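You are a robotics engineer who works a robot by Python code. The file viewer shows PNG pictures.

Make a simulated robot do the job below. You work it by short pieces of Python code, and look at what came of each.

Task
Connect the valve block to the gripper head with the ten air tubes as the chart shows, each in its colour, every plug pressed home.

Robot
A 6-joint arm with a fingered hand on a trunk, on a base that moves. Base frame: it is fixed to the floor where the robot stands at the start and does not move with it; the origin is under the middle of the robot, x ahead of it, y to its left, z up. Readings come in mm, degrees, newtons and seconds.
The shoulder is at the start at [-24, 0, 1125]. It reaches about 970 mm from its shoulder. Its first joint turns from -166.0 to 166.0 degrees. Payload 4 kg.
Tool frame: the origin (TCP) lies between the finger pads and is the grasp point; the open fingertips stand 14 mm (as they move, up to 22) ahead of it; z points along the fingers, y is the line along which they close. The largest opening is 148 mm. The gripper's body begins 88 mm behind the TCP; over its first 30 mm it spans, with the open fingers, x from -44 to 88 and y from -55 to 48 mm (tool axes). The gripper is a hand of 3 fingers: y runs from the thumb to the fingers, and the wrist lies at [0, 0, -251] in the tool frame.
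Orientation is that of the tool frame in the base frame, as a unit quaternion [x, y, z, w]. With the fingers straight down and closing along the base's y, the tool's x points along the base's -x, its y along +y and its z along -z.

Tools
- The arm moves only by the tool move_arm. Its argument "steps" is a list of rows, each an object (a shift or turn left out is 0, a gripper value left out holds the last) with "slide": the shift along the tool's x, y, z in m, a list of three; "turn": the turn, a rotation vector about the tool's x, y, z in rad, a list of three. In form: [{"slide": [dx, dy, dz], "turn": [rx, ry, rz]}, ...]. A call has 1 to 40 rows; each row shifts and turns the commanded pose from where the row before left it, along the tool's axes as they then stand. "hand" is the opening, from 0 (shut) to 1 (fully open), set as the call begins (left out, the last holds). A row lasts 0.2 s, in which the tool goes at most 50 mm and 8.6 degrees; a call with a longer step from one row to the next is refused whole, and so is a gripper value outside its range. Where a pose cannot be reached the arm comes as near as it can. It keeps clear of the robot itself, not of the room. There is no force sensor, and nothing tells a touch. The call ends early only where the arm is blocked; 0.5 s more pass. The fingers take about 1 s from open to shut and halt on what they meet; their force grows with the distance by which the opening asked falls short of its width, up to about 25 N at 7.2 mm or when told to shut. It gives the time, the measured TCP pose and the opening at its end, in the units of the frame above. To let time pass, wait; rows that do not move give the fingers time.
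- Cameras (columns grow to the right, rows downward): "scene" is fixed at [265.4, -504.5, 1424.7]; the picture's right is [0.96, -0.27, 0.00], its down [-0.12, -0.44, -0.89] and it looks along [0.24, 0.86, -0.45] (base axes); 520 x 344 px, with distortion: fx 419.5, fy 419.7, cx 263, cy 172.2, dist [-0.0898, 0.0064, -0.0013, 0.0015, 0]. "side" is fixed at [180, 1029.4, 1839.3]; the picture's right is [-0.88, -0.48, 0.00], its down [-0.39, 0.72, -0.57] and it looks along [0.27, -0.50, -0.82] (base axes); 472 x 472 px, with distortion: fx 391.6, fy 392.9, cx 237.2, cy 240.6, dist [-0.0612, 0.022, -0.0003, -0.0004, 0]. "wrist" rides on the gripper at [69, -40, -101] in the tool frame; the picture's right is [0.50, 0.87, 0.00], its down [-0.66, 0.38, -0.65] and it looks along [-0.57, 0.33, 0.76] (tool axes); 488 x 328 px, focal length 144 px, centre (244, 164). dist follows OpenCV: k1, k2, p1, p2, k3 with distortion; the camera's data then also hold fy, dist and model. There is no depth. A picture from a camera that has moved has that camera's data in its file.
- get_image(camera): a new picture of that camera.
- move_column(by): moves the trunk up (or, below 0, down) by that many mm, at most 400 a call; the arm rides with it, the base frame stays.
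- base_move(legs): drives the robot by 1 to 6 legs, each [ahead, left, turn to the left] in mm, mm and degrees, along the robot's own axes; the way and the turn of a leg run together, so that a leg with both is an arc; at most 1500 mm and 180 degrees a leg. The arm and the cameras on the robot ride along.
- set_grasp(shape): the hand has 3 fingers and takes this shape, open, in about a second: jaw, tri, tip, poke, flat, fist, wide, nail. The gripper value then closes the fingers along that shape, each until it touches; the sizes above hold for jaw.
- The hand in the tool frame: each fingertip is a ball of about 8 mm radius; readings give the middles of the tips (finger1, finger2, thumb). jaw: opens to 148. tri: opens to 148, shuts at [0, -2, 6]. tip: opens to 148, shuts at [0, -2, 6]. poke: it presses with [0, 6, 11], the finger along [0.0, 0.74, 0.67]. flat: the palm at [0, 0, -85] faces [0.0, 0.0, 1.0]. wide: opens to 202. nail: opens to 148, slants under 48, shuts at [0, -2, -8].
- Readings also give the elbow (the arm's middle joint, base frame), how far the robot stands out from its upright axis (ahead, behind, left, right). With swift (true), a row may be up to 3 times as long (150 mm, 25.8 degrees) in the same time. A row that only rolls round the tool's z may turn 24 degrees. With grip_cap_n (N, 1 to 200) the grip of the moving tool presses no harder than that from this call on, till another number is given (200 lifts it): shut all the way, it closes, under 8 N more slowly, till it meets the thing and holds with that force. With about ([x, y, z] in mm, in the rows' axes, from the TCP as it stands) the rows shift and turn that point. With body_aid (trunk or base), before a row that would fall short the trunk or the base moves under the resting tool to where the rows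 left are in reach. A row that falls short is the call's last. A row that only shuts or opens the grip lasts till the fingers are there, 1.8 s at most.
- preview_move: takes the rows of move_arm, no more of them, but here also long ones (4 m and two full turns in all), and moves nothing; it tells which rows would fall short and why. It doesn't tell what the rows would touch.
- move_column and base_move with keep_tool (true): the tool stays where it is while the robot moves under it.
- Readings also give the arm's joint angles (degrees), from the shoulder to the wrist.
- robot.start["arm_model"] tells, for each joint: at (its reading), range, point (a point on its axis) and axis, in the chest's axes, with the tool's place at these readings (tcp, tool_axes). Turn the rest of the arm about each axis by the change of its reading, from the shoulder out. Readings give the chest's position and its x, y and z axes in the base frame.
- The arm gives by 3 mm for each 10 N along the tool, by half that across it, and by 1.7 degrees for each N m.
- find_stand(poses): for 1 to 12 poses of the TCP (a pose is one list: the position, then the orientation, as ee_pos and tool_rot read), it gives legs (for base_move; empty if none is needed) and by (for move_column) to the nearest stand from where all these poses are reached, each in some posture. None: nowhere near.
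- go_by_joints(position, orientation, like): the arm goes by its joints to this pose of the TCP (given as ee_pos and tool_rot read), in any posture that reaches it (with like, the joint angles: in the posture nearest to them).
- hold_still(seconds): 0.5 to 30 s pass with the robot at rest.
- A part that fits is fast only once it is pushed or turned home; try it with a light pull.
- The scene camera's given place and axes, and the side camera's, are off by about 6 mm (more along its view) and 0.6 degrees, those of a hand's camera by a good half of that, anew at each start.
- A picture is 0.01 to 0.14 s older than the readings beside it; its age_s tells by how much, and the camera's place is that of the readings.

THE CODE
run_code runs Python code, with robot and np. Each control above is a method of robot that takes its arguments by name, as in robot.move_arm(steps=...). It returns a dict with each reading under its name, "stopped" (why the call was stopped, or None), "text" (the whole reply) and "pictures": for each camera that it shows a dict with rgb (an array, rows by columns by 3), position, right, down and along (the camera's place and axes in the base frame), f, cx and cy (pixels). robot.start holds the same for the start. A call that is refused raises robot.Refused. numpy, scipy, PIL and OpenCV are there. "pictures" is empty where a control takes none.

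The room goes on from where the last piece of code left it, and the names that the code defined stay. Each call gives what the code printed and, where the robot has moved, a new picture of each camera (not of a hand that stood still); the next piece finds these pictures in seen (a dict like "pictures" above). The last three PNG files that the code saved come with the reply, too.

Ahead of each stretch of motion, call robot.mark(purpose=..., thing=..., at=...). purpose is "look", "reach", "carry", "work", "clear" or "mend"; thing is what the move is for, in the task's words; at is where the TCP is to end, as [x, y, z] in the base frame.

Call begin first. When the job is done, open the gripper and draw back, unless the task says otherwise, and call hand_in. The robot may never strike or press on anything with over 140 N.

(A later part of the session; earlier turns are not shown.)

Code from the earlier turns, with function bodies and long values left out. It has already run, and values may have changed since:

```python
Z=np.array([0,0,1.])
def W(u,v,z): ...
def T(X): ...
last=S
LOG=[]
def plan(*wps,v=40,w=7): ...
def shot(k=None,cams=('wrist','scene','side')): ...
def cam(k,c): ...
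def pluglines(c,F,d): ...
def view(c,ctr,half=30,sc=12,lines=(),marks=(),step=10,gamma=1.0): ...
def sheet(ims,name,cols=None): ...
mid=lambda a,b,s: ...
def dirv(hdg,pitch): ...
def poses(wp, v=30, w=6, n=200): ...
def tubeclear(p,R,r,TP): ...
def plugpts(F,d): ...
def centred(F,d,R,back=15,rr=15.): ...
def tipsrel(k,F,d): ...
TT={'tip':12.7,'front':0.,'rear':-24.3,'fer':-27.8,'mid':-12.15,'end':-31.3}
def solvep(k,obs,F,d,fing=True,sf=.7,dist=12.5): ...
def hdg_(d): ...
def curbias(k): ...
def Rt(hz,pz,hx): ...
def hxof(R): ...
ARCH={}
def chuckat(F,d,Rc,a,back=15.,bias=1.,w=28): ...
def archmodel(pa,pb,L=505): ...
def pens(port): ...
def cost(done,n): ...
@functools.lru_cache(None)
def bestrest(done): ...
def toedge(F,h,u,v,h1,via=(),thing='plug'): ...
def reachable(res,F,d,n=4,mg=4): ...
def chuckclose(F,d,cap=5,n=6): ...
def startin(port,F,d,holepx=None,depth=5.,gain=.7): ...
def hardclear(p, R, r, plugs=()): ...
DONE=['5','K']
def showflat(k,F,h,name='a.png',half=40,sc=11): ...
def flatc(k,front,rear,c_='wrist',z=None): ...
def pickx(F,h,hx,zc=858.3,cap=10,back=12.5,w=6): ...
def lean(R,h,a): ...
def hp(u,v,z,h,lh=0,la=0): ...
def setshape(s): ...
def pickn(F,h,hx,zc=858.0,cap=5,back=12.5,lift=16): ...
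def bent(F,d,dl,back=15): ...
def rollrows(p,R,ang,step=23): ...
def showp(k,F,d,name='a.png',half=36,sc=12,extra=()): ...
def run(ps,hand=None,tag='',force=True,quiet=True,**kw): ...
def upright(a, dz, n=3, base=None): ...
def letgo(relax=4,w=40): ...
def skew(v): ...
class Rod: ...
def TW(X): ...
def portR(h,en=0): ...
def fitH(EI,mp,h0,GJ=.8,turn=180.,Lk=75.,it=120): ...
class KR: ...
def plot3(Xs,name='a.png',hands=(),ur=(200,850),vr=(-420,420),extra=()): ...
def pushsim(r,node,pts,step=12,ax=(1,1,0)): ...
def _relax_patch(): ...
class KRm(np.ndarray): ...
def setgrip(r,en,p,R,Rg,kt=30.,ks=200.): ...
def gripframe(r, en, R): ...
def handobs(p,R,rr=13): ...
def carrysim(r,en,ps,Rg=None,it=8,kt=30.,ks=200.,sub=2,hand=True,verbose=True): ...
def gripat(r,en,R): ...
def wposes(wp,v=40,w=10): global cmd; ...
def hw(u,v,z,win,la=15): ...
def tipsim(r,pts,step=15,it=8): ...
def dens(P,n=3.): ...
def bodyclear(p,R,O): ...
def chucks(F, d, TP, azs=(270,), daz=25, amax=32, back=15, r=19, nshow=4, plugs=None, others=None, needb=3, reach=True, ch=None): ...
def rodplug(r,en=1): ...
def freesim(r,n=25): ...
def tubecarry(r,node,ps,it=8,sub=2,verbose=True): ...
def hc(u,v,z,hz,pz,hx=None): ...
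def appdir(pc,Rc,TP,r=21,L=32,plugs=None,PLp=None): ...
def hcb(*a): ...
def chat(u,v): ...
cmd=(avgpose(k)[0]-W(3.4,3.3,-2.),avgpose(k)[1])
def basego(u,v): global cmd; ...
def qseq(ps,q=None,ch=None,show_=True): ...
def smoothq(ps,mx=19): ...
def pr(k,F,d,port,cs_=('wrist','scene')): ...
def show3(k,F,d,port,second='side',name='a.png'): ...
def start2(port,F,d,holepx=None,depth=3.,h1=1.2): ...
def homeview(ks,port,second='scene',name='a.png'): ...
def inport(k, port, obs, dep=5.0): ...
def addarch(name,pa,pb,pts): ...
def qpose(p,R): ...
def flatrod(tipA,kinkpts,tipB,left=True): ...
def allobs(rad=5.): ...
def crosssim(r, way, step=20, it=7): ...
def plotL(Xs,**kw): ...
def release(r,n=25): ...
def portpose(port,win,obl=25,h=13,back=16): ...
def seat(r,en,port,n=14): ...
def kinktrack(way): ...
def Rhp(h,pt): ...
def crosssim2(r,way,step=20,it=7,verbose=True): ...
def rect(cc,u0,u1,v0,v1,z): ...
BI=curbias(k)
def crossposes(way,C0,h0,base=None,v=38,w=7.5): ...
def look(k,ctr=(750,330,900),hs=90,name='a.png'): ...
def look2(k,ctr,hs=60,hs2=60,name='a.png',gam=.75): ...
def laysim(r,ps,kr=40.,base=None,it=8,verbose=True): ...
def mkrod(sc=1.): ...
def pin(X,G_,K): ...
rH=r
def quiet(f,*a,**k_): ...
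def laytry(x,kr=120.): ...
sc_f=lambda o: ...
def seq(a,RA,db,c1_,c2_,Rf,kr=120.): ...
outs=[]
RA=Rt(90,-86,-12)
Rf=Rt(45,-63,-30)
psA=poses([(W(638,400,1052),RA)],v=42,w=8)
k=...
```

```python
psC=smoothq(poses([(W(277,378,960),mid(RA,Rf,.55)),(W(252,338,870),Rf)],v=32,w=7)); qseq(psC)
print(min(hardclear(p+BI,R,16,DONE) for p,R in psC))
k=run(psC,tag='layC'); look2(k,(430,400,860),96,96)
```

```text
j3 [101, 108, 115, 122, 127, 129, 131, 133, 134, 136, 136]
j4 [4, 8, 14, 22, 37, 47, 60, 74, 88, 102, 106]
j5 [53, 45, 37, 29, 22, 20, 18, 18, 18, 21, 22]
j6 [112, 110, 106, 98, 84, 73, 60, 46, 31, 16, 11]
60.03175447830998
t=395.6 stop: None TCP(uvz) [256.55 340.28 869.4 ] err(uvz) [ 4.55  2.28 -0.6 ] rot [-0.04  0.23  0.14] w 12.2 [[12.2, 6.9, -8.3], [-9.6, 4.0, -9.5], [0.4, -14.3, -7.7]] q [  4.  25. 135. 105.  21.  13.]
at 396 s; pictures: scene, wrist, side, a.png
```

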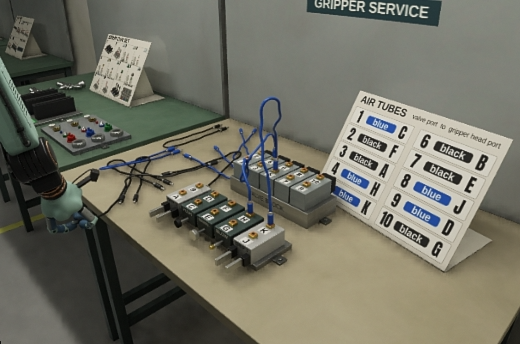

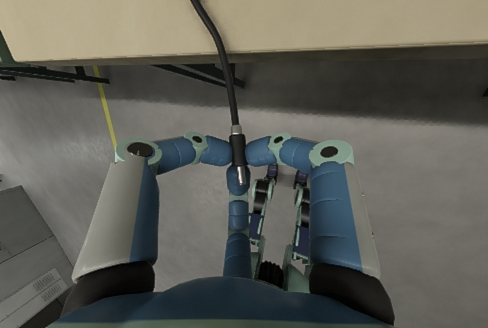

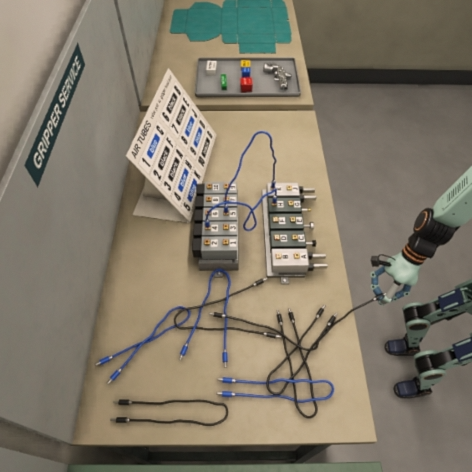

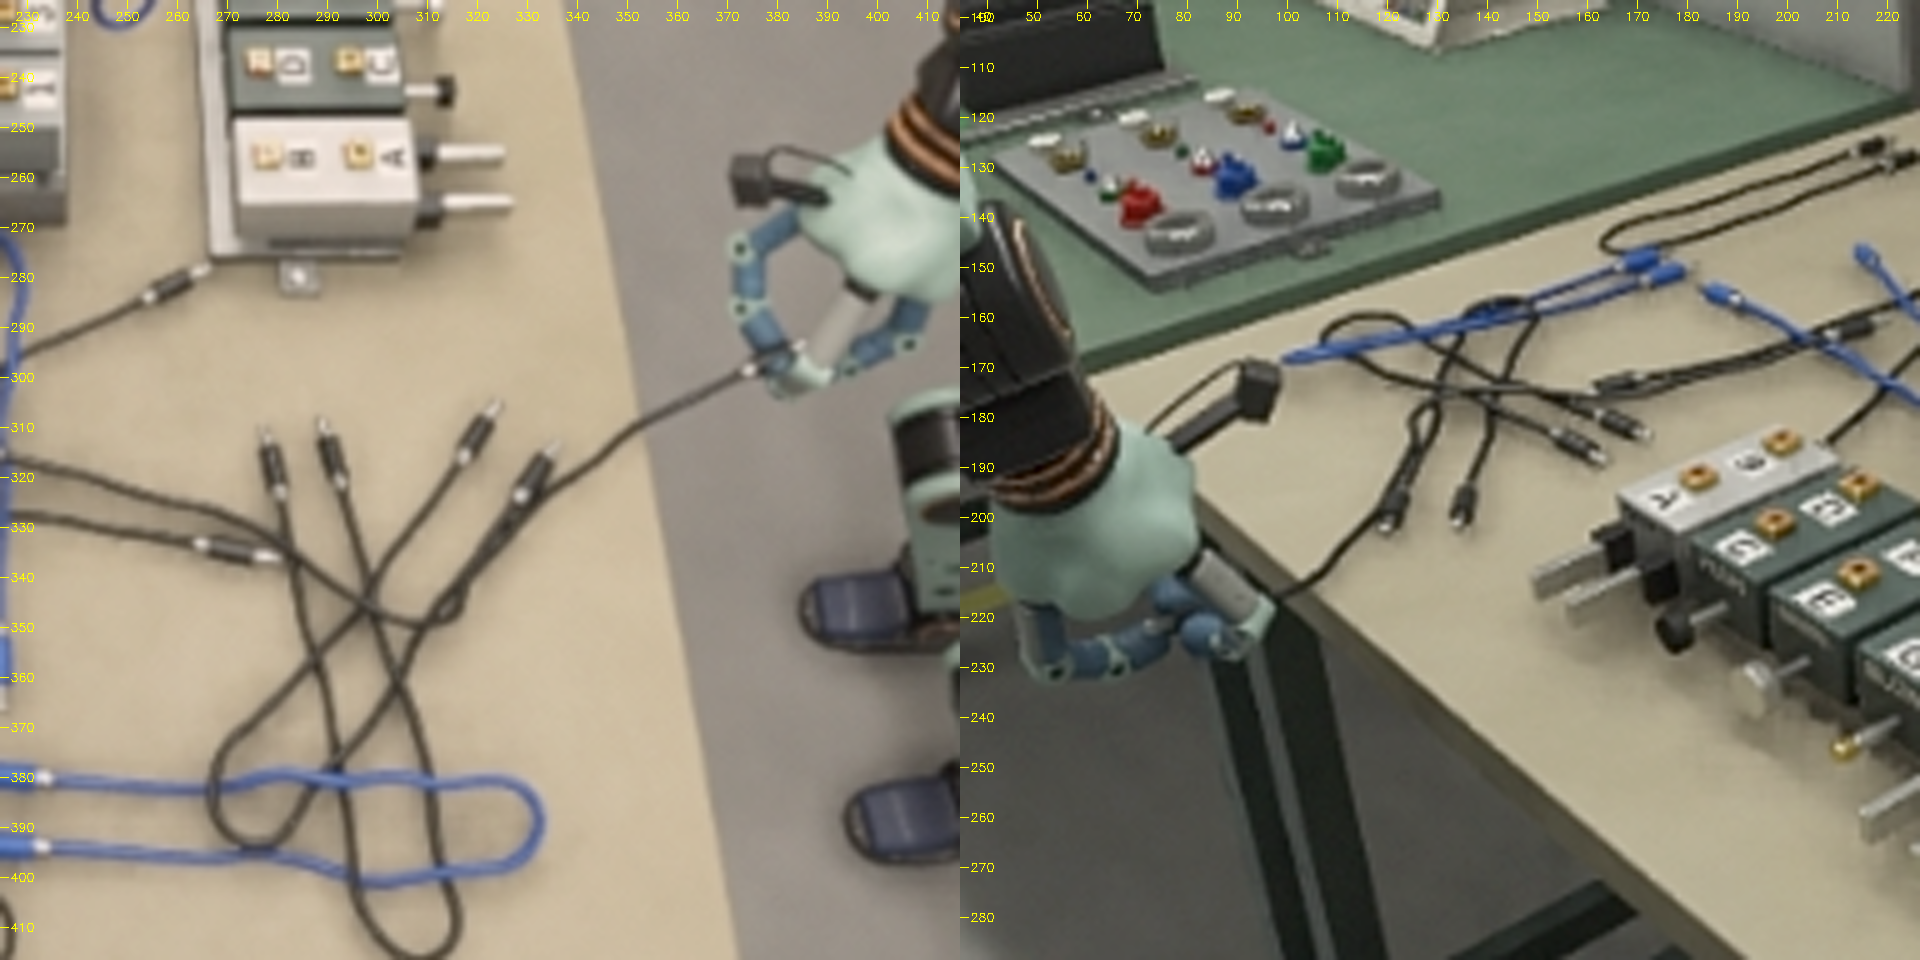

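```python
p,R=cmd
k=run(plan((W(256,332,846),R),v=12),tag='layD')
robot.mark(purpose='clear',thing='black tube for 2-F',at=[float(x) for x in cmd[0]])
k=setshape('jaw'); robot.hold_still(seconds=.5) if False else None
k=shot(); look2(k,(380,380,840),80,70)
```

```text
t=396.6 stop: None TCP(uvz) [260.41 333.07 844.3 ] err(uvz) [ 4.41  1.07 -1.7 ] rot [-0.11  0.11  0.23] w 12.6 [[12.2, 6.9, -8.3], [-10.0, 4.6, -10.0], [0.4, -14.3, -7.7]] q [  5.  29. 134. 111.  23.   5.]
at 398 s; pictures: scene, wrist, side, a.png
```

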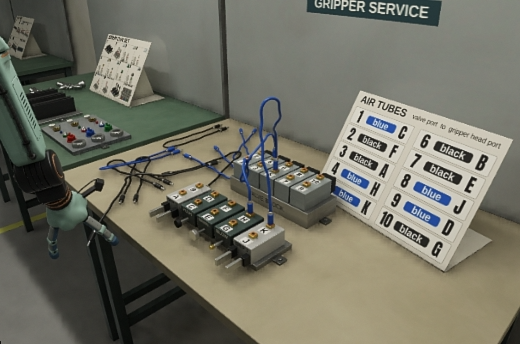

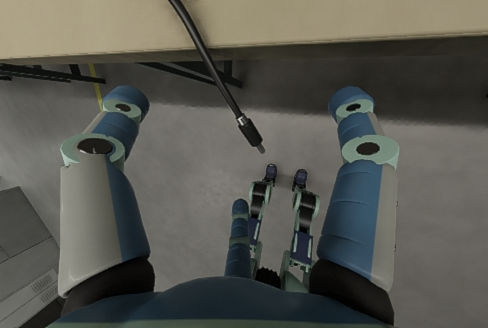

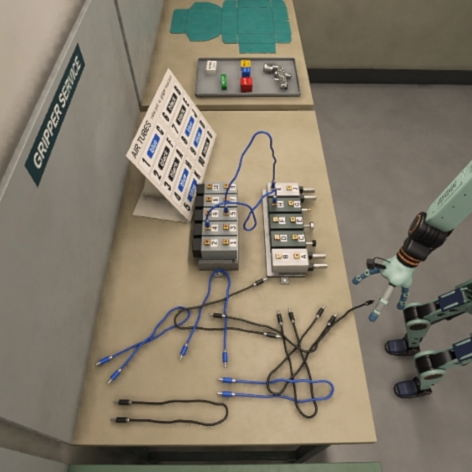

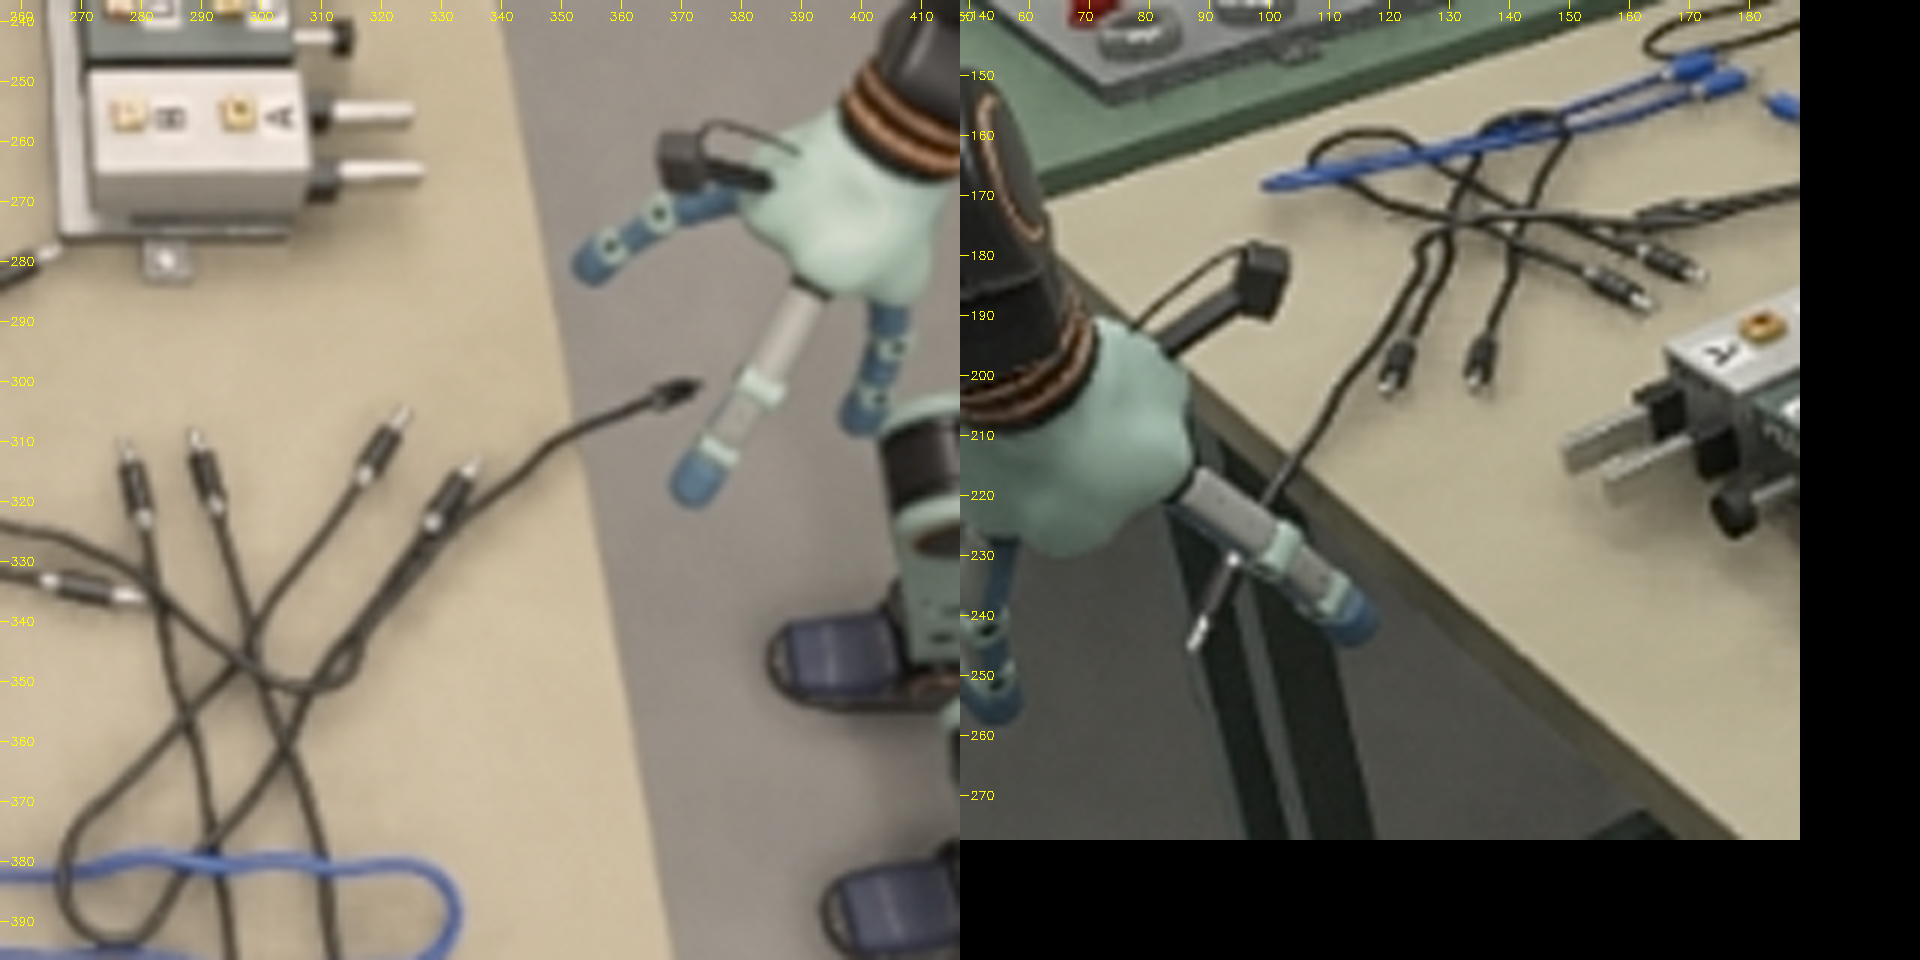

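```python
k=shot()
def tri3(k,F,d,hs=(26,14,14),name='a.png',cs=('wrist','scene','side'),lines=True,gam=.6):
    ims=[]; ims2=[]
    for c_,h_ in zip(cs,hs):
        cc=cam(k,c_); ctr=cc.proj(F-8*d); s_=640//(2*h_)
        ims.append(view(cc,ctr,h_,s_,pluglines(cc,F,d),gamma=gam,step=5)); ims2.append(view(cc,ctr,h_,s_,gamma=gam,step=5))
    sheet(ims+ims2 if lines else ims2,name,len(cs))
    for c_ in cs: print(c_,{n:tuple(cam(k,c_).proj(F+TT[n]*d).round(1).tolist()) for n in ('tip','front','rear','end')})
F,d=solvep(k,[('wrist','tip',(263,151)),('wrist','rear',(246,124)),('scene','tip',(87,245.5)),('scene','fer',(94,231)),('side','fer',(366,303))],W(275,320,805),dirv(210,-35),fing=False)
print(T(F),hdg_(d),np.degrees(np.arcsin(d[2]))); tri3(k,F,d)
```

```text
res [-0.2  1.  -1.2 -0.3  0.4  2.3  1.  -1.  -0.5 -1.7]
[267.31 324.57 818.32] 206.32662388781495 -34.26742271552399
wrist {'tip': (262.9, 151.5), 'front': (257.3, 142.6), 'rear': (245.4, 123.8), 'end': (241.4, 117.5)}
scene {'tip': (87.1, 246.2), 'front': (89.5, 241.0), 'rear': (93.7, 232.0), 'end': (94.9, 229.4)}
side {'tip': (373.0, 300.7), 'front': (370.6, 301.2), 'rear': (366.4, 302.0), 'end': (365.1, 302.3)}
at 398 s; pictures: a.png
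```

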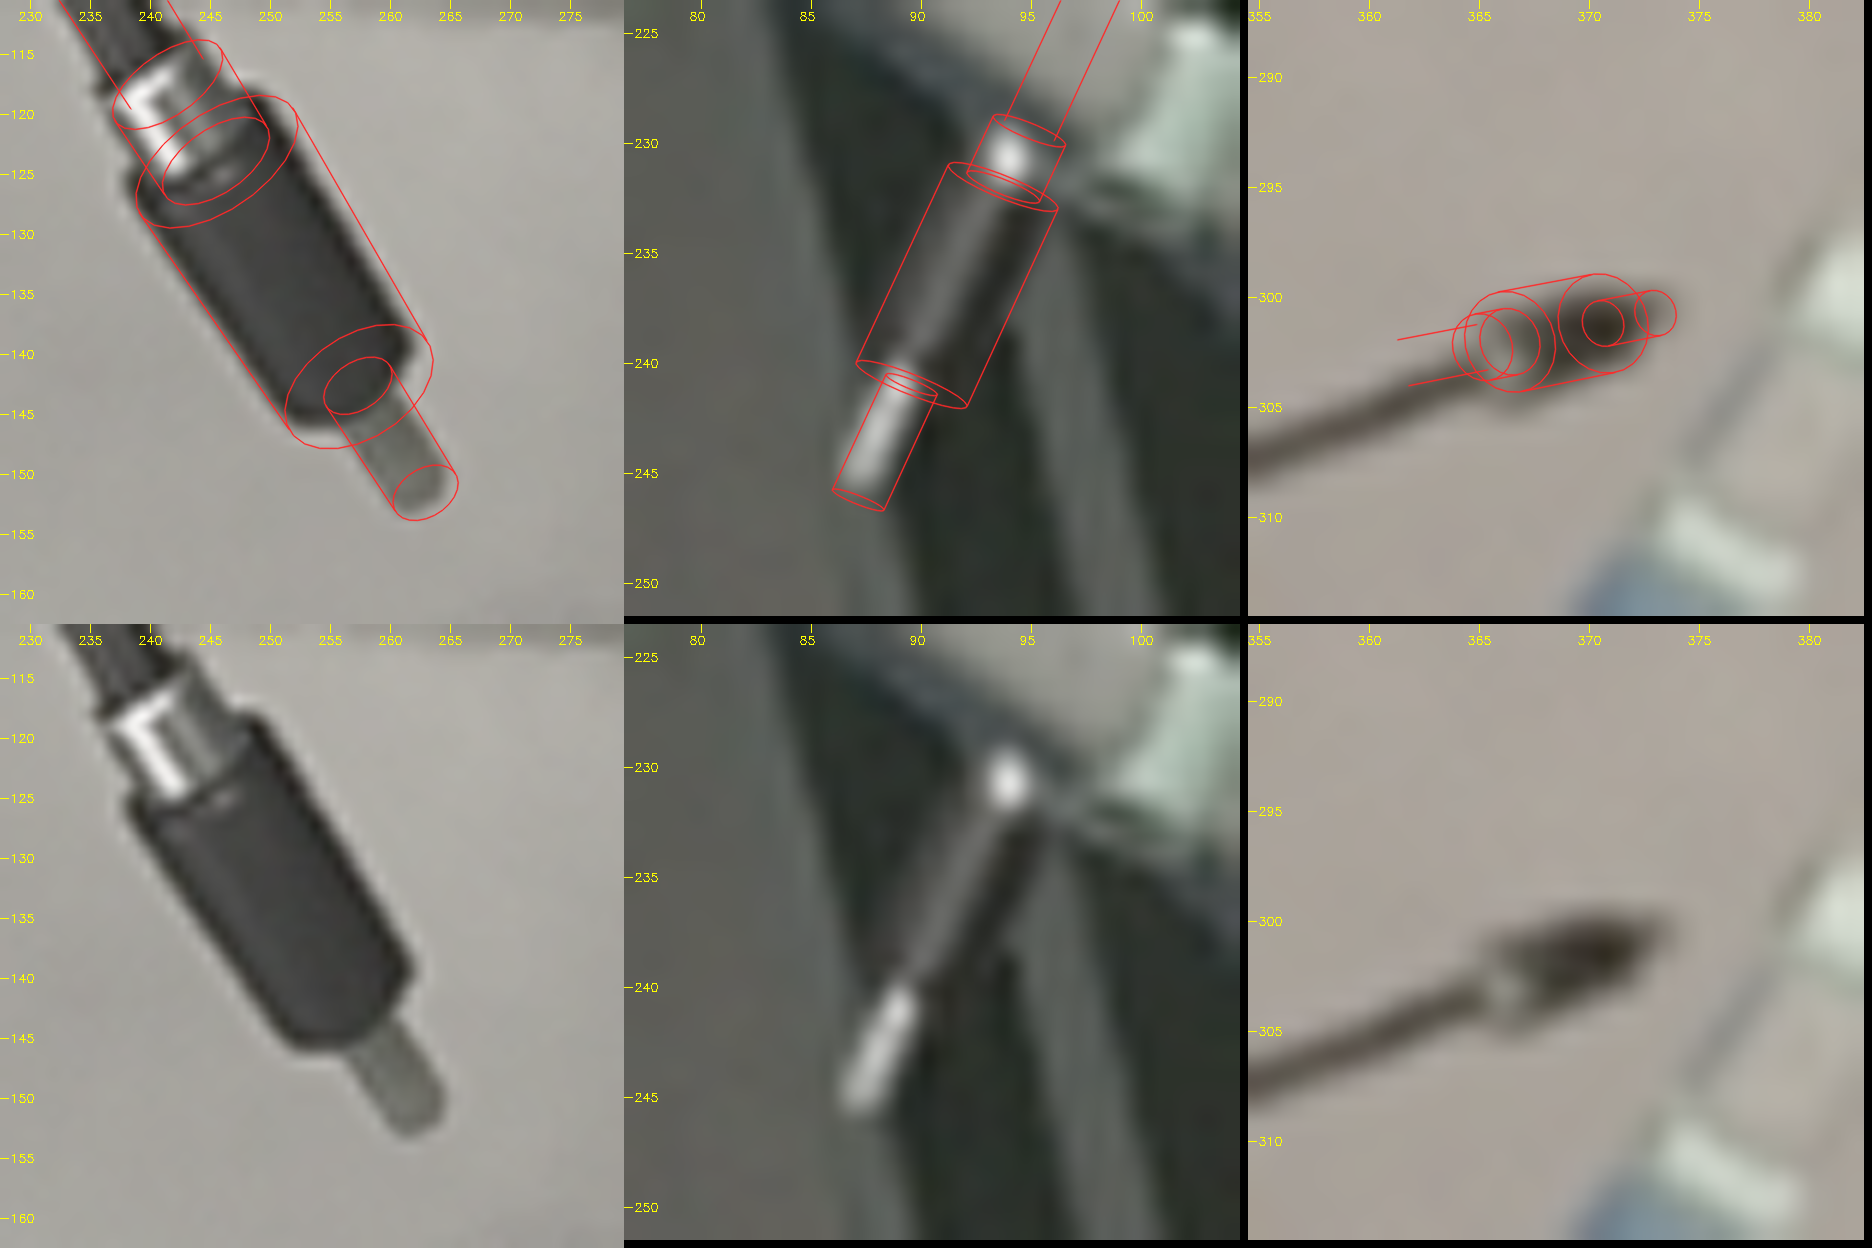

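```python
F,d=solvep(k,[('wrist','tip',(262.2,150.3)),('wrist','front',(256.3,141)),('wrist','rear',(244.2,122)),('wrist','end',(240.2,115.8)),('scene','tip',(87.2,245.6)),('scene','front',(89.3,240.3)),('scene','fer',(94,230.7)),('side','fer',(366,303),1.)],F,d,fing=False)
print(T(F),hdg_(d),np.degrees(np.arcsin(d[2])))
s_=cam(k,'side')
pl=[((349,310),853),((340,318),856),((328,326),862),((318,339),868),((314,349),868),((306,351),866),((296,345),866),((282,334),864),((265,326),860),((240,319),858),((222,316),860),((213,314),860)]
Pt=np.array([T(F+14*d),T(F-31*d)]+[T(s_.onz(np.array(a,float),z)) for a,z in pl]); print(Pt.round())
r=mkrod(.95); print(r.setcurve(Pt,np.array([.4,-1,0]))); r.ends={}
for _ in range(6): r.relax(8)
print(r.X()[[0,1,14,-1]].round()); r7=r
TP=TW(dens(Pt[1:8],4))
o=chucks(F,d,TP,azs=(270,),amax=44,nshow=8)
```

```text
res [-0.4  0.5 -0.2  0.8 -0.3  0.5 -0.5 -0.   0.3  0.7  1.4  1.   1.7 -1.  -0.6 -0.3]
[268.3  325.73 818.33] 206.75263474607013 -33.32166438273978
[[258. 320. 811.]
 [291. 337. 835.]
 [346. 367. 853.]
 [376. 391. 856.]
 [413. 416. 862.]
 [446. 453. 868.]
 [459. 480. 868.]
 [480. 484. 866.]
 [504. 468. 866.]
 [538. 437. 864.]
 [581. 413. 860.]
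 [647. 391. 858.]
 [696. 383. 860.]
 [720. 377. 860.]]
563.1816341551407
[[269. 310. 804.]
 [301. 333. 827.]
 [465. 491. 856.]
 [716. 377. 854.]]
obl hz pz hx | hard tube body arch | az  q
[ 28 231 -56  93   7  10  28 326 269] [-16.  49.  89. -23.  66.  29.]
[ 28 238 -50  93   6   9  25 329 281] [-19.  52.  87. -28.  71.  35.]
[ 28 221 -60  92   6   9  29 321 257] [-13.  48.  90. -17.  64.  23.]
[ 28 231 -56 105   4   9  28 325 281] [-16.  49.  89. -23.  66.  17.]
[ 28 238 -50 105   4   8  25 328 293] [-19.  52.  87. -28.  71.  23.]
[ 28 207 -61  92   4   8  30 292 245] [-10.  48.  89. -10.  64.  15.]
[ 32 237 -58  94  11   9  33 328 269] [-17.  47.  94. -25.  61.  32.]
[ 32 225 -63 105   5   9  34 322 269] [-13.  45.  94. -18.  58.  12.]
at 398 s; pictures: none, as the robot has not moved
```

```python
Rc=o[6][-1]; pc=centred(F,d,Rc,back=16); print(T(pc))
r7.obs=allobs() if hasattr(r7,'obs') else None
r=r7.copy(); r.grip(0,300.); Cg,Re,_=r.ends[0]
for t in np.linspace(0,1,4): r.ends[0]=(Cg+(T(F-14*d)-Cg)*t,Re,60.); r.relax(8)
(pF,RF),FtF,dtF=portpose('F',80,obl=30)
def carrytest(r,wA,dB,wC,show=True):
    psA=wposes([(pc,Rc)]+wA,v=30,w=7); psB=[(psA[-1][0]+W(*dB,0)*t,psA[-1][1]) for t in np.linspace(0,1,10)[1:]]; psC=wposes([psB[-1]]+wC,v=30,w=7)[1:]
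    r2,Xs,log=carrysim(r,0,psA+psB+psC); print(len(psA),len(psB),len(psC),'kink',Xs[-1][14].round(),'tip2',Xs[-1][-1].round()); return psA,psB,psC,r2,Xs
psA,psB,psC,r8,Xs=carrytest(r,[hc(268,335,890,225,-54,105),hc(255,325,985,235,-55,135)],(295,-150),[hc(535,130,985,255,-66,160),(pF,RF)])
n1=len(psA); plotL([Xs[0],Xs[n1-1],Xs[n1+4],Xs[n1+8],Xs[-1]],hands=[psA[0],psA[-1],psB[4],psB[-1],psC[-1]]); print(hdg_(RF[:,2]),np.degrees(np.arcsin(RF[2,2])),hxof(RF),T(pF))
```

```text
[281.16 334.74 833.09]
obl [22 22 23 24 26 27 28 29 29 30 29 29 29 29 29 25 25 26 26 25 25 25 25 25 27 28 29 30 31 32 33 33 33]
az  [252 252 253 256 260 263 266 270 271 272 263 254 245 236 230 198 199 197 193 196 198 199 226 228 229 230 232 233 235 235 236 235 234]
spin [ 0  0  1  1  1  1  1  1  1  1  0 -1 -1 -2 -2 -3 -3 -3 -3 -2 -2 -2 -1 -1 -2 -2 -2 -2 -2 -2 -2 -3 -3]
10 9 14 kink [395. 253. 983.] tip2 [615. 362. 853.]
80.00000000000001 -60.00000000000001 170.0 [537.26  91.79 961.18]
at 398 s; pictures: a.png
```

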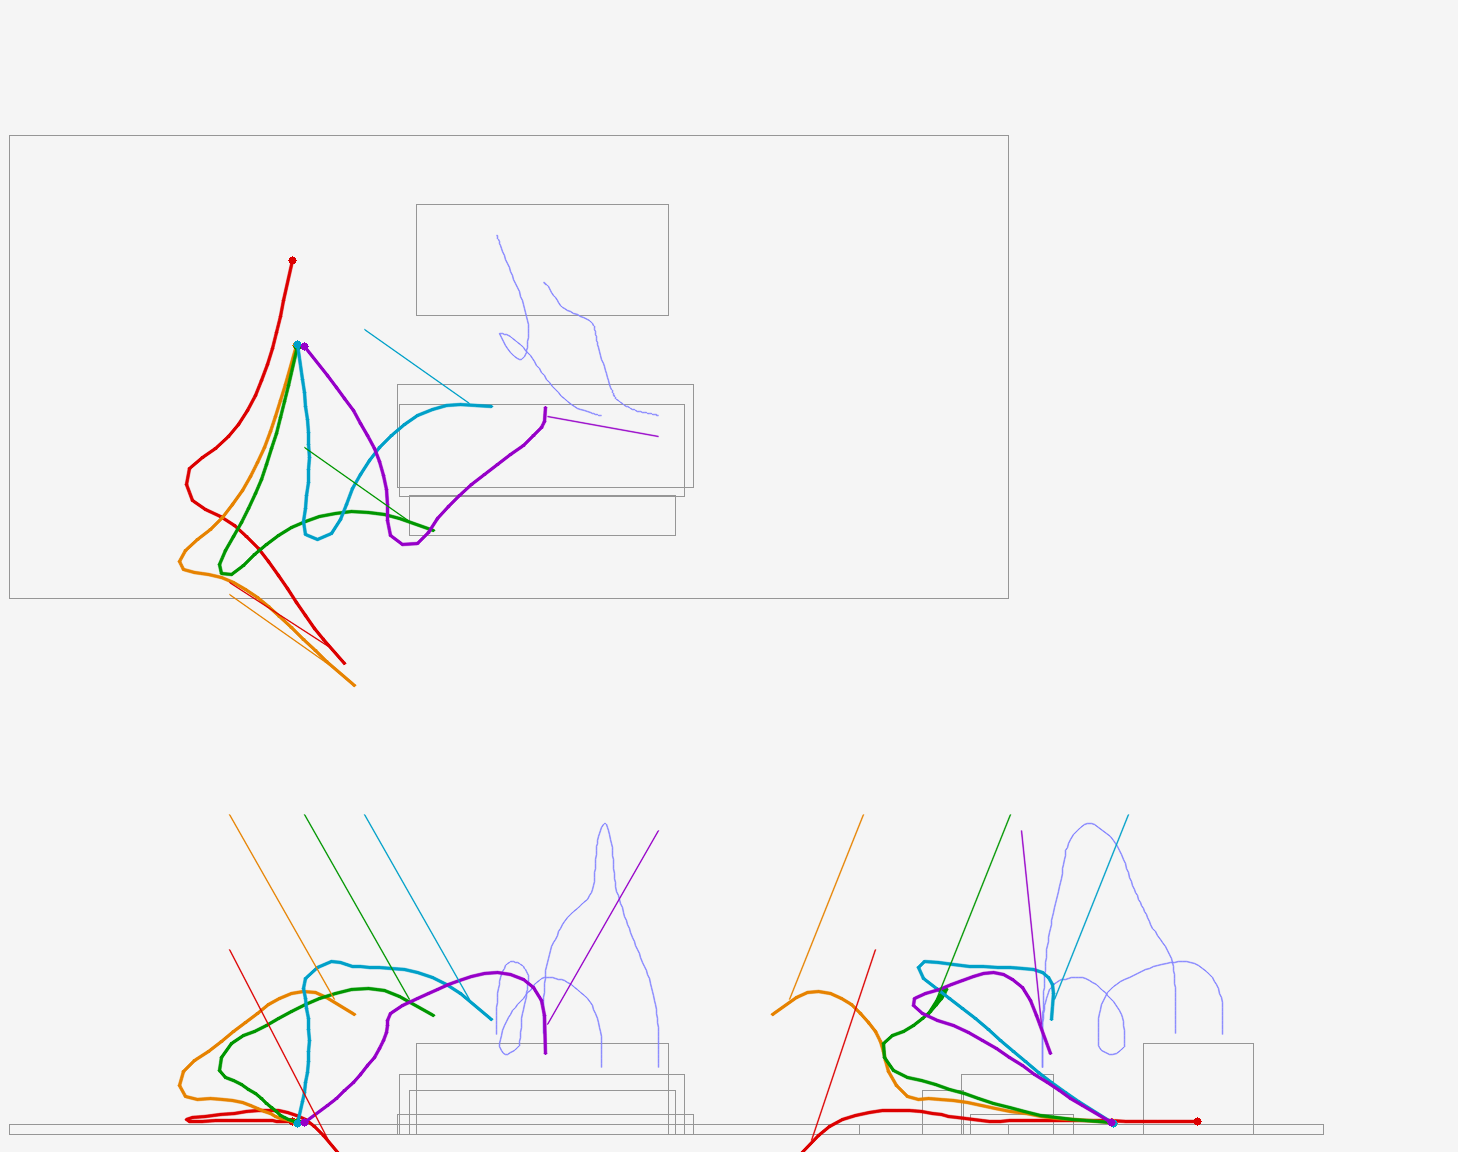

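```python
def carry2(r,en,start,wps,v=30,w=7):
    ps=wposes([start]+wps,v=v,w=w); r2,Xs,log=carrysim(r,en,ps); print(len(ps),'kink',Xs[-1][14].round(),'tip2',Xs[-1][-1 if en==0 else 0].round()); return ps,r2,Xs
def clr(p,R,r=14):
    return {n:(int(tubeclear(p,R,r,v)),int(bodyclear(p,R,v))) for n,v in ARCH.items()},round(hardclear(p,R,r,DONE),1)
outs=[]
for win in (60,80,100,120):
    (pF,RF),FtF,dtF=portpose('F',win,obl=30); print('win',win,clr(pF,RF),clr(pF-Z*27,RF))
    ps,r8,Xs=carry2(r,0,(pc,Rc),[hc(280,335,890,215,-54,108),hc(355,280,962,235,-56,138),hc(455,190,985,262,-66,(win+90+150)/2),hc(522,112,985,265,-88,win+88),(pF,RF)])
    r9=seat(r8,0,'F'); outs.append(plotL([Xs[len(Xs)//2],Xs[-1],r9.X()],hands=[ps[len(ps)//2],ps[-1]],name=None)[200:,250:730])
sheet(outs,'a.png',4)
```

```text
win 60 ({'5K': (9, 9), '4H': (-3, 21)}, np.float64(22.8)) ({'5K': (15, 14), '4H': (-4, 2)}, np.float64(0.5))
obl [22 22 22 23 24 25 26 27 28 28 29 29 30 30 30 31 31 32 33 33 34 34 34 34]
az  [252 251 252 253 258 262 264 264 264 262 260 256 252 248 243 239 236 235 235 235 234 234 233 233]
spin [ 0  0  0  1  1  1  1  1  0  0  0 -1 -1 -1 -1 -2 -2 -2 -2 -2 -2 -3 -3 -3]
24 kink [439. 283. 968.] tip2 [681. 358. 853.]
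curl heading 5
free: tip [680. 355. 853.] hdg 37 pitch -33 kink [ 491.  283. 1038.] step 0.27
win 80 ({'5K': (-6, -12), '4H': (-7, 15)}, np.float64(11.7)) ({'5K': (0, -12), '4H': (-6, -6)}, np.float64(-6.1))
obl [22 22 22 23 24 25 26 27 28 28 29 29 30 30 30 31 31 32 33 33 33 33 33 33]
az  [252 251 252 253 258 262 263 264 264 263 262 261 259 257 255 253 253 254 255 256 257 258 259 259]
spin [ 0  0  0  1  1  1  1  1  0  0  0  0 -1 -1 -1 -1 -1 -1 -1 -1 -2 -2 -2 -2]
24 kink [ 471.  289. 1010.] tip2 [686. 361. 853.]
curl heading 29
free: tip [684. 357. 853.] hdg 38 pitch -31 kink [ 496.  284. 1038.] step 0.17
win 100 ({'5K': (-11, -31), '4H': (-12, 10)}, np.float64(11.7)) ({'5K': (-1, -25), '4H': (-11, -11)}, np.float64(-6.2))
obl [22 22 22 23 24 25 27 27 28 28 29 29 29 30 30 30 31 32 32 32 32 32 31 30]
az  [252 251 252 254 258 262 262 263 264 264 265 265 266 266 267 269 271 272 274 275 278 281 285 290]
spin [ 0  0  1  1  1  1  1  1  0  0  0  0  0 -1 -1 -1 -1 -1 -1 -1 -1 -1 -1 -1]
24 kink [ 518.  287. 1048.] tip2 [690. 366. 853.]
curl heading 53
free: tip [687. 360. 853.] hdg 38 pitch -30 kink [ 503.  284. 1039.] step 0.08
win 120 ({'5K': (0, -13), '4H': (-2, 8)}, np.float64(22.7)) ({'5K': (-5, -10), '4H': (-12, -12)}, np.float64(0.5))
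obl [22 22 22 23 24 26 27 27 28 28 29 29 29 29 30 30 30 30 31 31 32 32 31 30 28 27]
az  [252 251 252 254 259 262 262 263 264 265 267 269 271 273 275 278 281 284 288 291 293 295 298 303 309 314]
spin [0 0 1 1 1 1 1 1 0 0 0 0 0 0 0 0 0 0 0 0 0 0 0 0 0 0]
26 kink [ 555.  281. 1069.] tip2 [689. 366. 853.]
curl heading 75
free: tip [685. 358. 853.] hdg 38 pitch -30 kink [ 505.  283. 1042.] step 0.04
at 398 s; pictures: a.png
```

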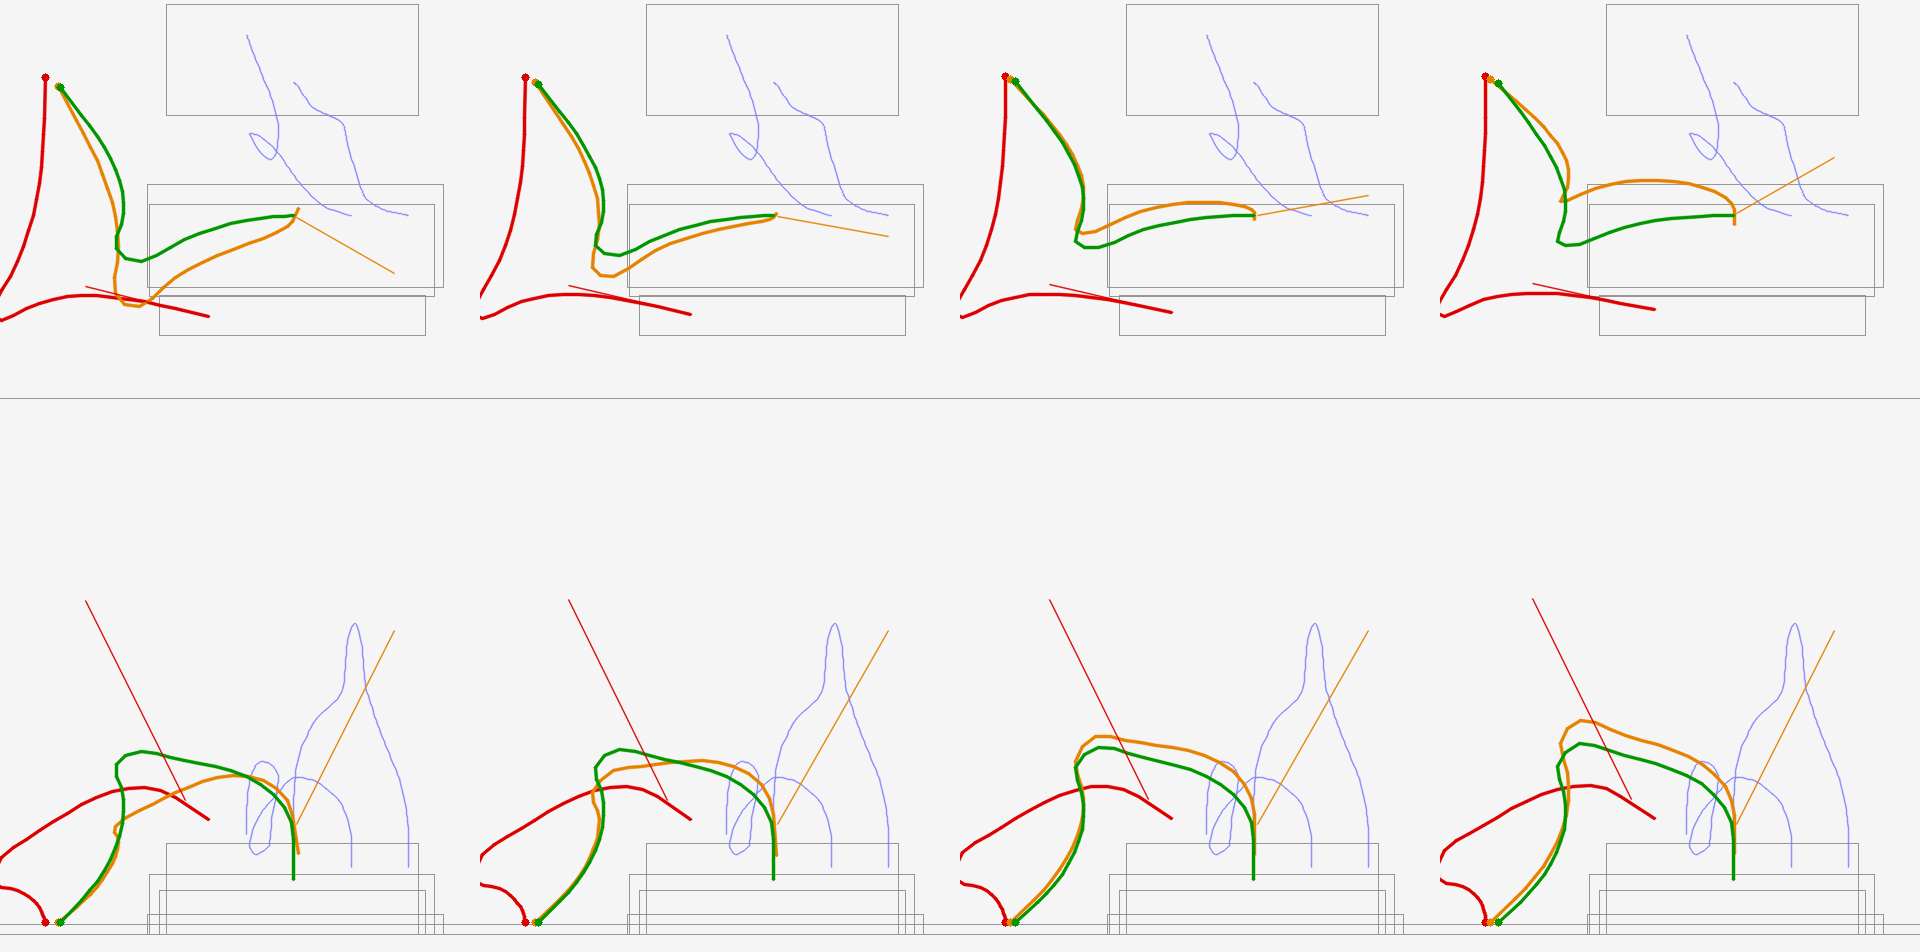

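```python
BI=curbias(len(LOG)-2); print(T(BI))
hov=(pc-BI-Rc[:,2]*16,Rc); pre=(pc-BI-Rc[:,2]*60,Rc); p,R=cmd
ps=smoothq(poses([(p-R[:,2]*35+Z*20,Rt(45,-72,-18)),(W(275,345,915),Rt(260,-82,40)),pre,hov],v=30,w=8)); qseq(ps)
print(len(ps),[int(min(tubeclear(p+BI,R,28,TP),tubeclear(p+BI,R,28,plugpts(F,d))-3.5)) for p,R in ps],[int(hardclear(p+BI,R,28)) for p,R in ps])
```

```text
[ 4.21  0.78 -1.68]
j3 [135, 135, 135, 134, 133, 131, 130, 128, 125, 123, 120, 118, 116, 113, 110, 107, 104, 100, 97, 94, 91, 91, 93, 93]
j4 [104, 93, 78, 66, 52, 42, 32, 18, 8, 0, -5, -10, -13, -15, -15, -16, -17, -18, -19, -20, -22, -23, -24, -25]
j5 [21, 18, 17, 16, 16, 17, 17, 20, 23, 27, 30, 33, 36, 40, 43, 48, 52, 56, 60, 64, 68, 66, 64, 63]
j6 [11, 20, 33, 43, 54, 61, 68, 77, 82, 84, 83, 81, 77, 72, 66, 60, 54, 48, 42, 37, 31, 30, 31, 31]
24 [19, 31, 44, 49, 54, 54, 55, 55, 55, 55, 54, 53, 51, 48, 45, 42, 39, 36, 33, 31, 27, 16, 12, 9] [51, 56, 63, 65, 68, 68, 67, 66, 64, 62, 60, 58, 55, 53, 50, 46, 42, 39, 35, 31, 24, 11, 7, 7]
at 398 s; pictures: none, as the robot has not moved
```

```python
robot.mark(purpose='reach',thing='plug of the black tube for port F',at=[float(x) for x in pc])
k=run(ps,hand=40/148,tag='hoverChuck'); print(T(curbias(k))); tri3(k,F,d)
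```

```text
t=403.0 stop: None TCP(uvz) [285.28 341.82 845.9 ] err(uvz) [ 3.71  0.79 -2.46] rot [ 0.03  0.22 -0.36] w 40.2 [[24.2, 14.0, 5.7], [-24.0, 14.0, 6.3], [-0.6, -27.7, 5.9]] q [-18.  46.  92. -24.  63.  31.]
[ 4.14  0.45 -1.11]
wrist {'tip': (228.9, 122.5), 'front': (234.5, 131.0), 'rear': (245.7, 147.7), 'end': (249.2, 153.1)}
scene {'tip': (87.3, 245.8), 'front': (89.7, 240.6), 'rear': (93.9, 231.7), 'end': (95.1, 229.1)}
side {'tip': (372.8, 301.0), 'front': (370.4, 301.5), 'rear': (366.1, 302.5), 'end': (364.8, 302.8)}
at 403 s; pictures: scene, wrist, side, a.png
```

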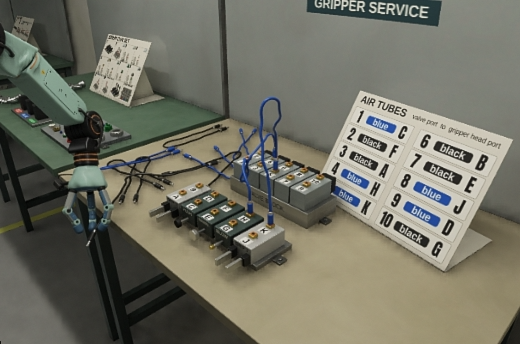

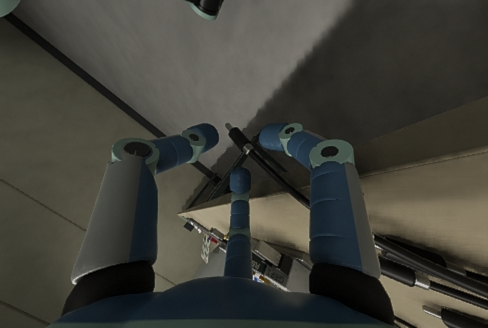

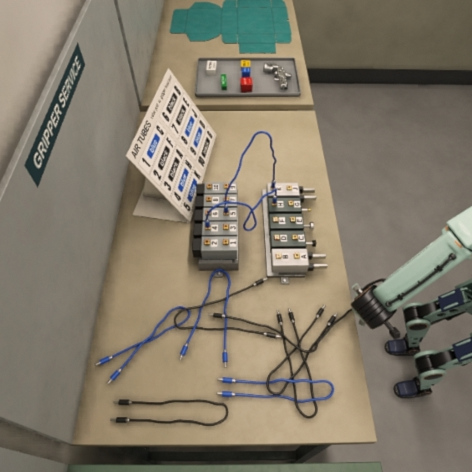

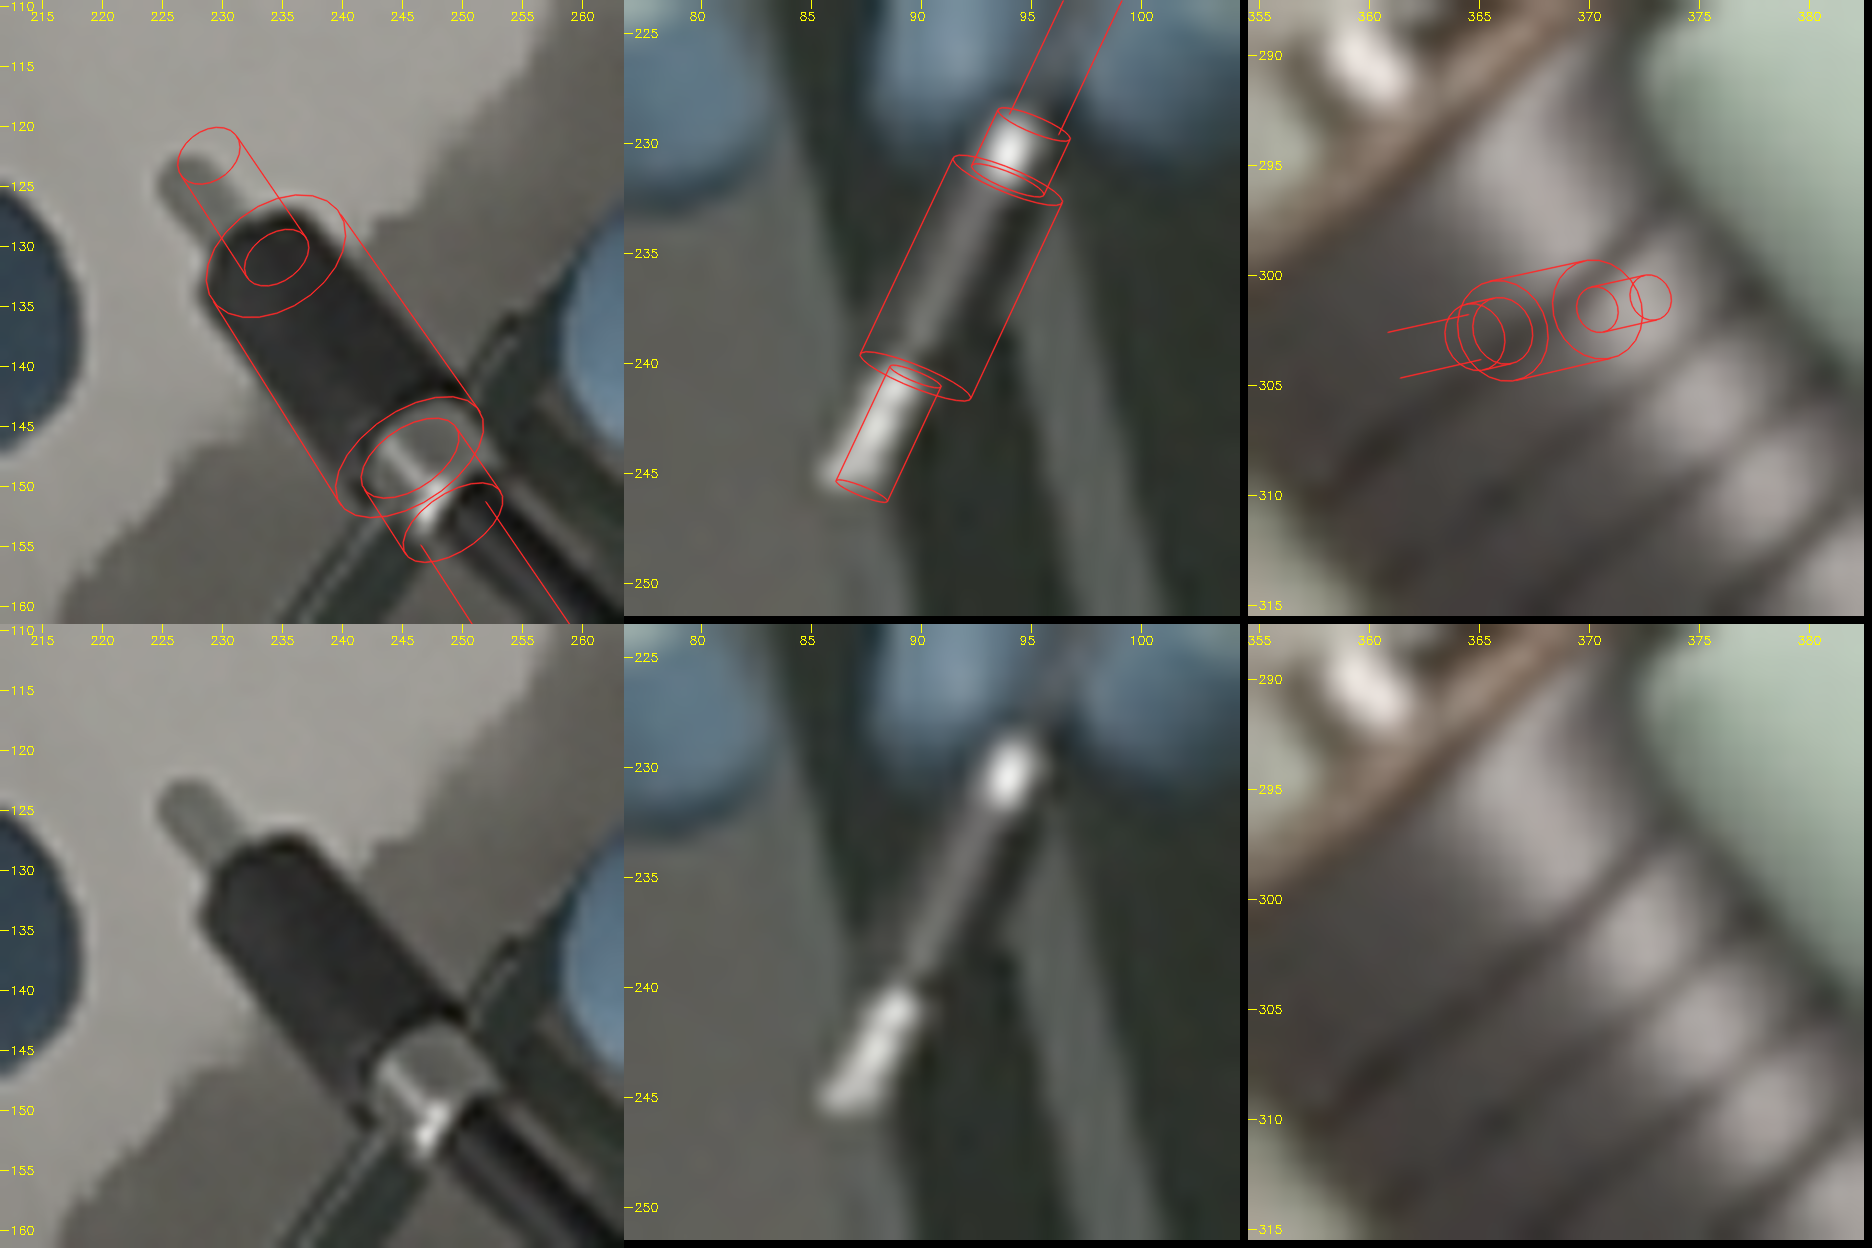

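```python
kp=k-1
F,d=solvep(k,[('wrist','tip',(227.2,124.8)),('wrist','front',(233.8,132.3)),('wrist','rear',(245.8,146.6)),('wrist','end',(250,151.5)),('scene','tip',(87.1,245.4)),('scene','fer',(94.1,230.4)),((kp,'wrist'),'tip',(262.2,150.3),1.),((kp,'wrist'),'rear',(244.2,122),1.)],F,d,fing=False)
print(T(F),hdg_(d),np.degrees(np.arcsin(d[2]))); BI=curbias(k)
def chuck(F,d,R,back=16,cap=4.2,tag=''):
    pc=centred(F,d,R,back=back); print('obl %.0f'%np.degrees(np.arccos(d@R[:,2])),'move',T(pc-BI-cmd[0]).round(1))
    k=run(plan((pc-BI,R),v=9),tag='onto'+tag); tipsrel(k,F,d)
    k=run([cmd]*4,hand=0,tag='chuck'+tag,grip_cap_n=cap); tipsrel(k,F,d); return k
k=chuck(F,d,Rc,tag='F'); showp(k,F,d,extra=('scene',))
```

```text
res [-0.1 -0.7 -0.6 -0.7  0.5  0.6  0.3  0.5  1.   0.3  0.3 -0.2  1.2  1.1 -1.4  0.5]
[268.14 324.93 819.54] 211.6091371258765 -29.54598087041956
obl 33 move [ -4.9  -5.9 -14. ]
t=403.8 stop: None TCP(uvz) [281.36 335.65 834.2 ] err(uvz) [ 4.65  0.54 -0.13] rot [ 0.06  0.24 -0.21] w 40.2 [[24.2, 14.0, 5.7], [-24.0, 14.0, 6.3], [-0.6, -27.7, 5.9]] q [-17.  47.  93. -25.  61.  32.]
tips: dist to axis [25.3 26.7 25. ] along [-26.4 -20.7  -1.2]
t=405.9 stop: None TCP(uvz) [281.36 335.65 834.5 ] err(uvz) [4.65 0.54 0.17] rot [ 0.03  0.22 -0.36] w 9.5 [[10.7, 6.2, 6.2], [-13.3, 7.0, 4.8], [-0.6, -9.1, 4.6]] q [-17.  46.  93. -25.  61.  32.]
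tips: dist to axis [10.8 14.2 10.3] along [-20.7 -19.7 -12.6]
wrist {'tip': (np.float64(225.8), np.float64(132.2)), 'front': (np.float64(232.5), np.float64(140.7)), 'rear': (np.float64(246.1), np.float64(157.9)), 'end': (np.float64(250.6), np.float64(163.5))}
scene {'tip': (np.float64(87.4), np.float64(245.5)), 'front': (np.float64(89.7), np.float64(240.4)), 'rear': (np.float64(93.6), np.float64(231.6)), 'end': (np.float64(94.7), np.float64(229.1))}
at 406 s; pictures: scene, wrist, side, a.png
```

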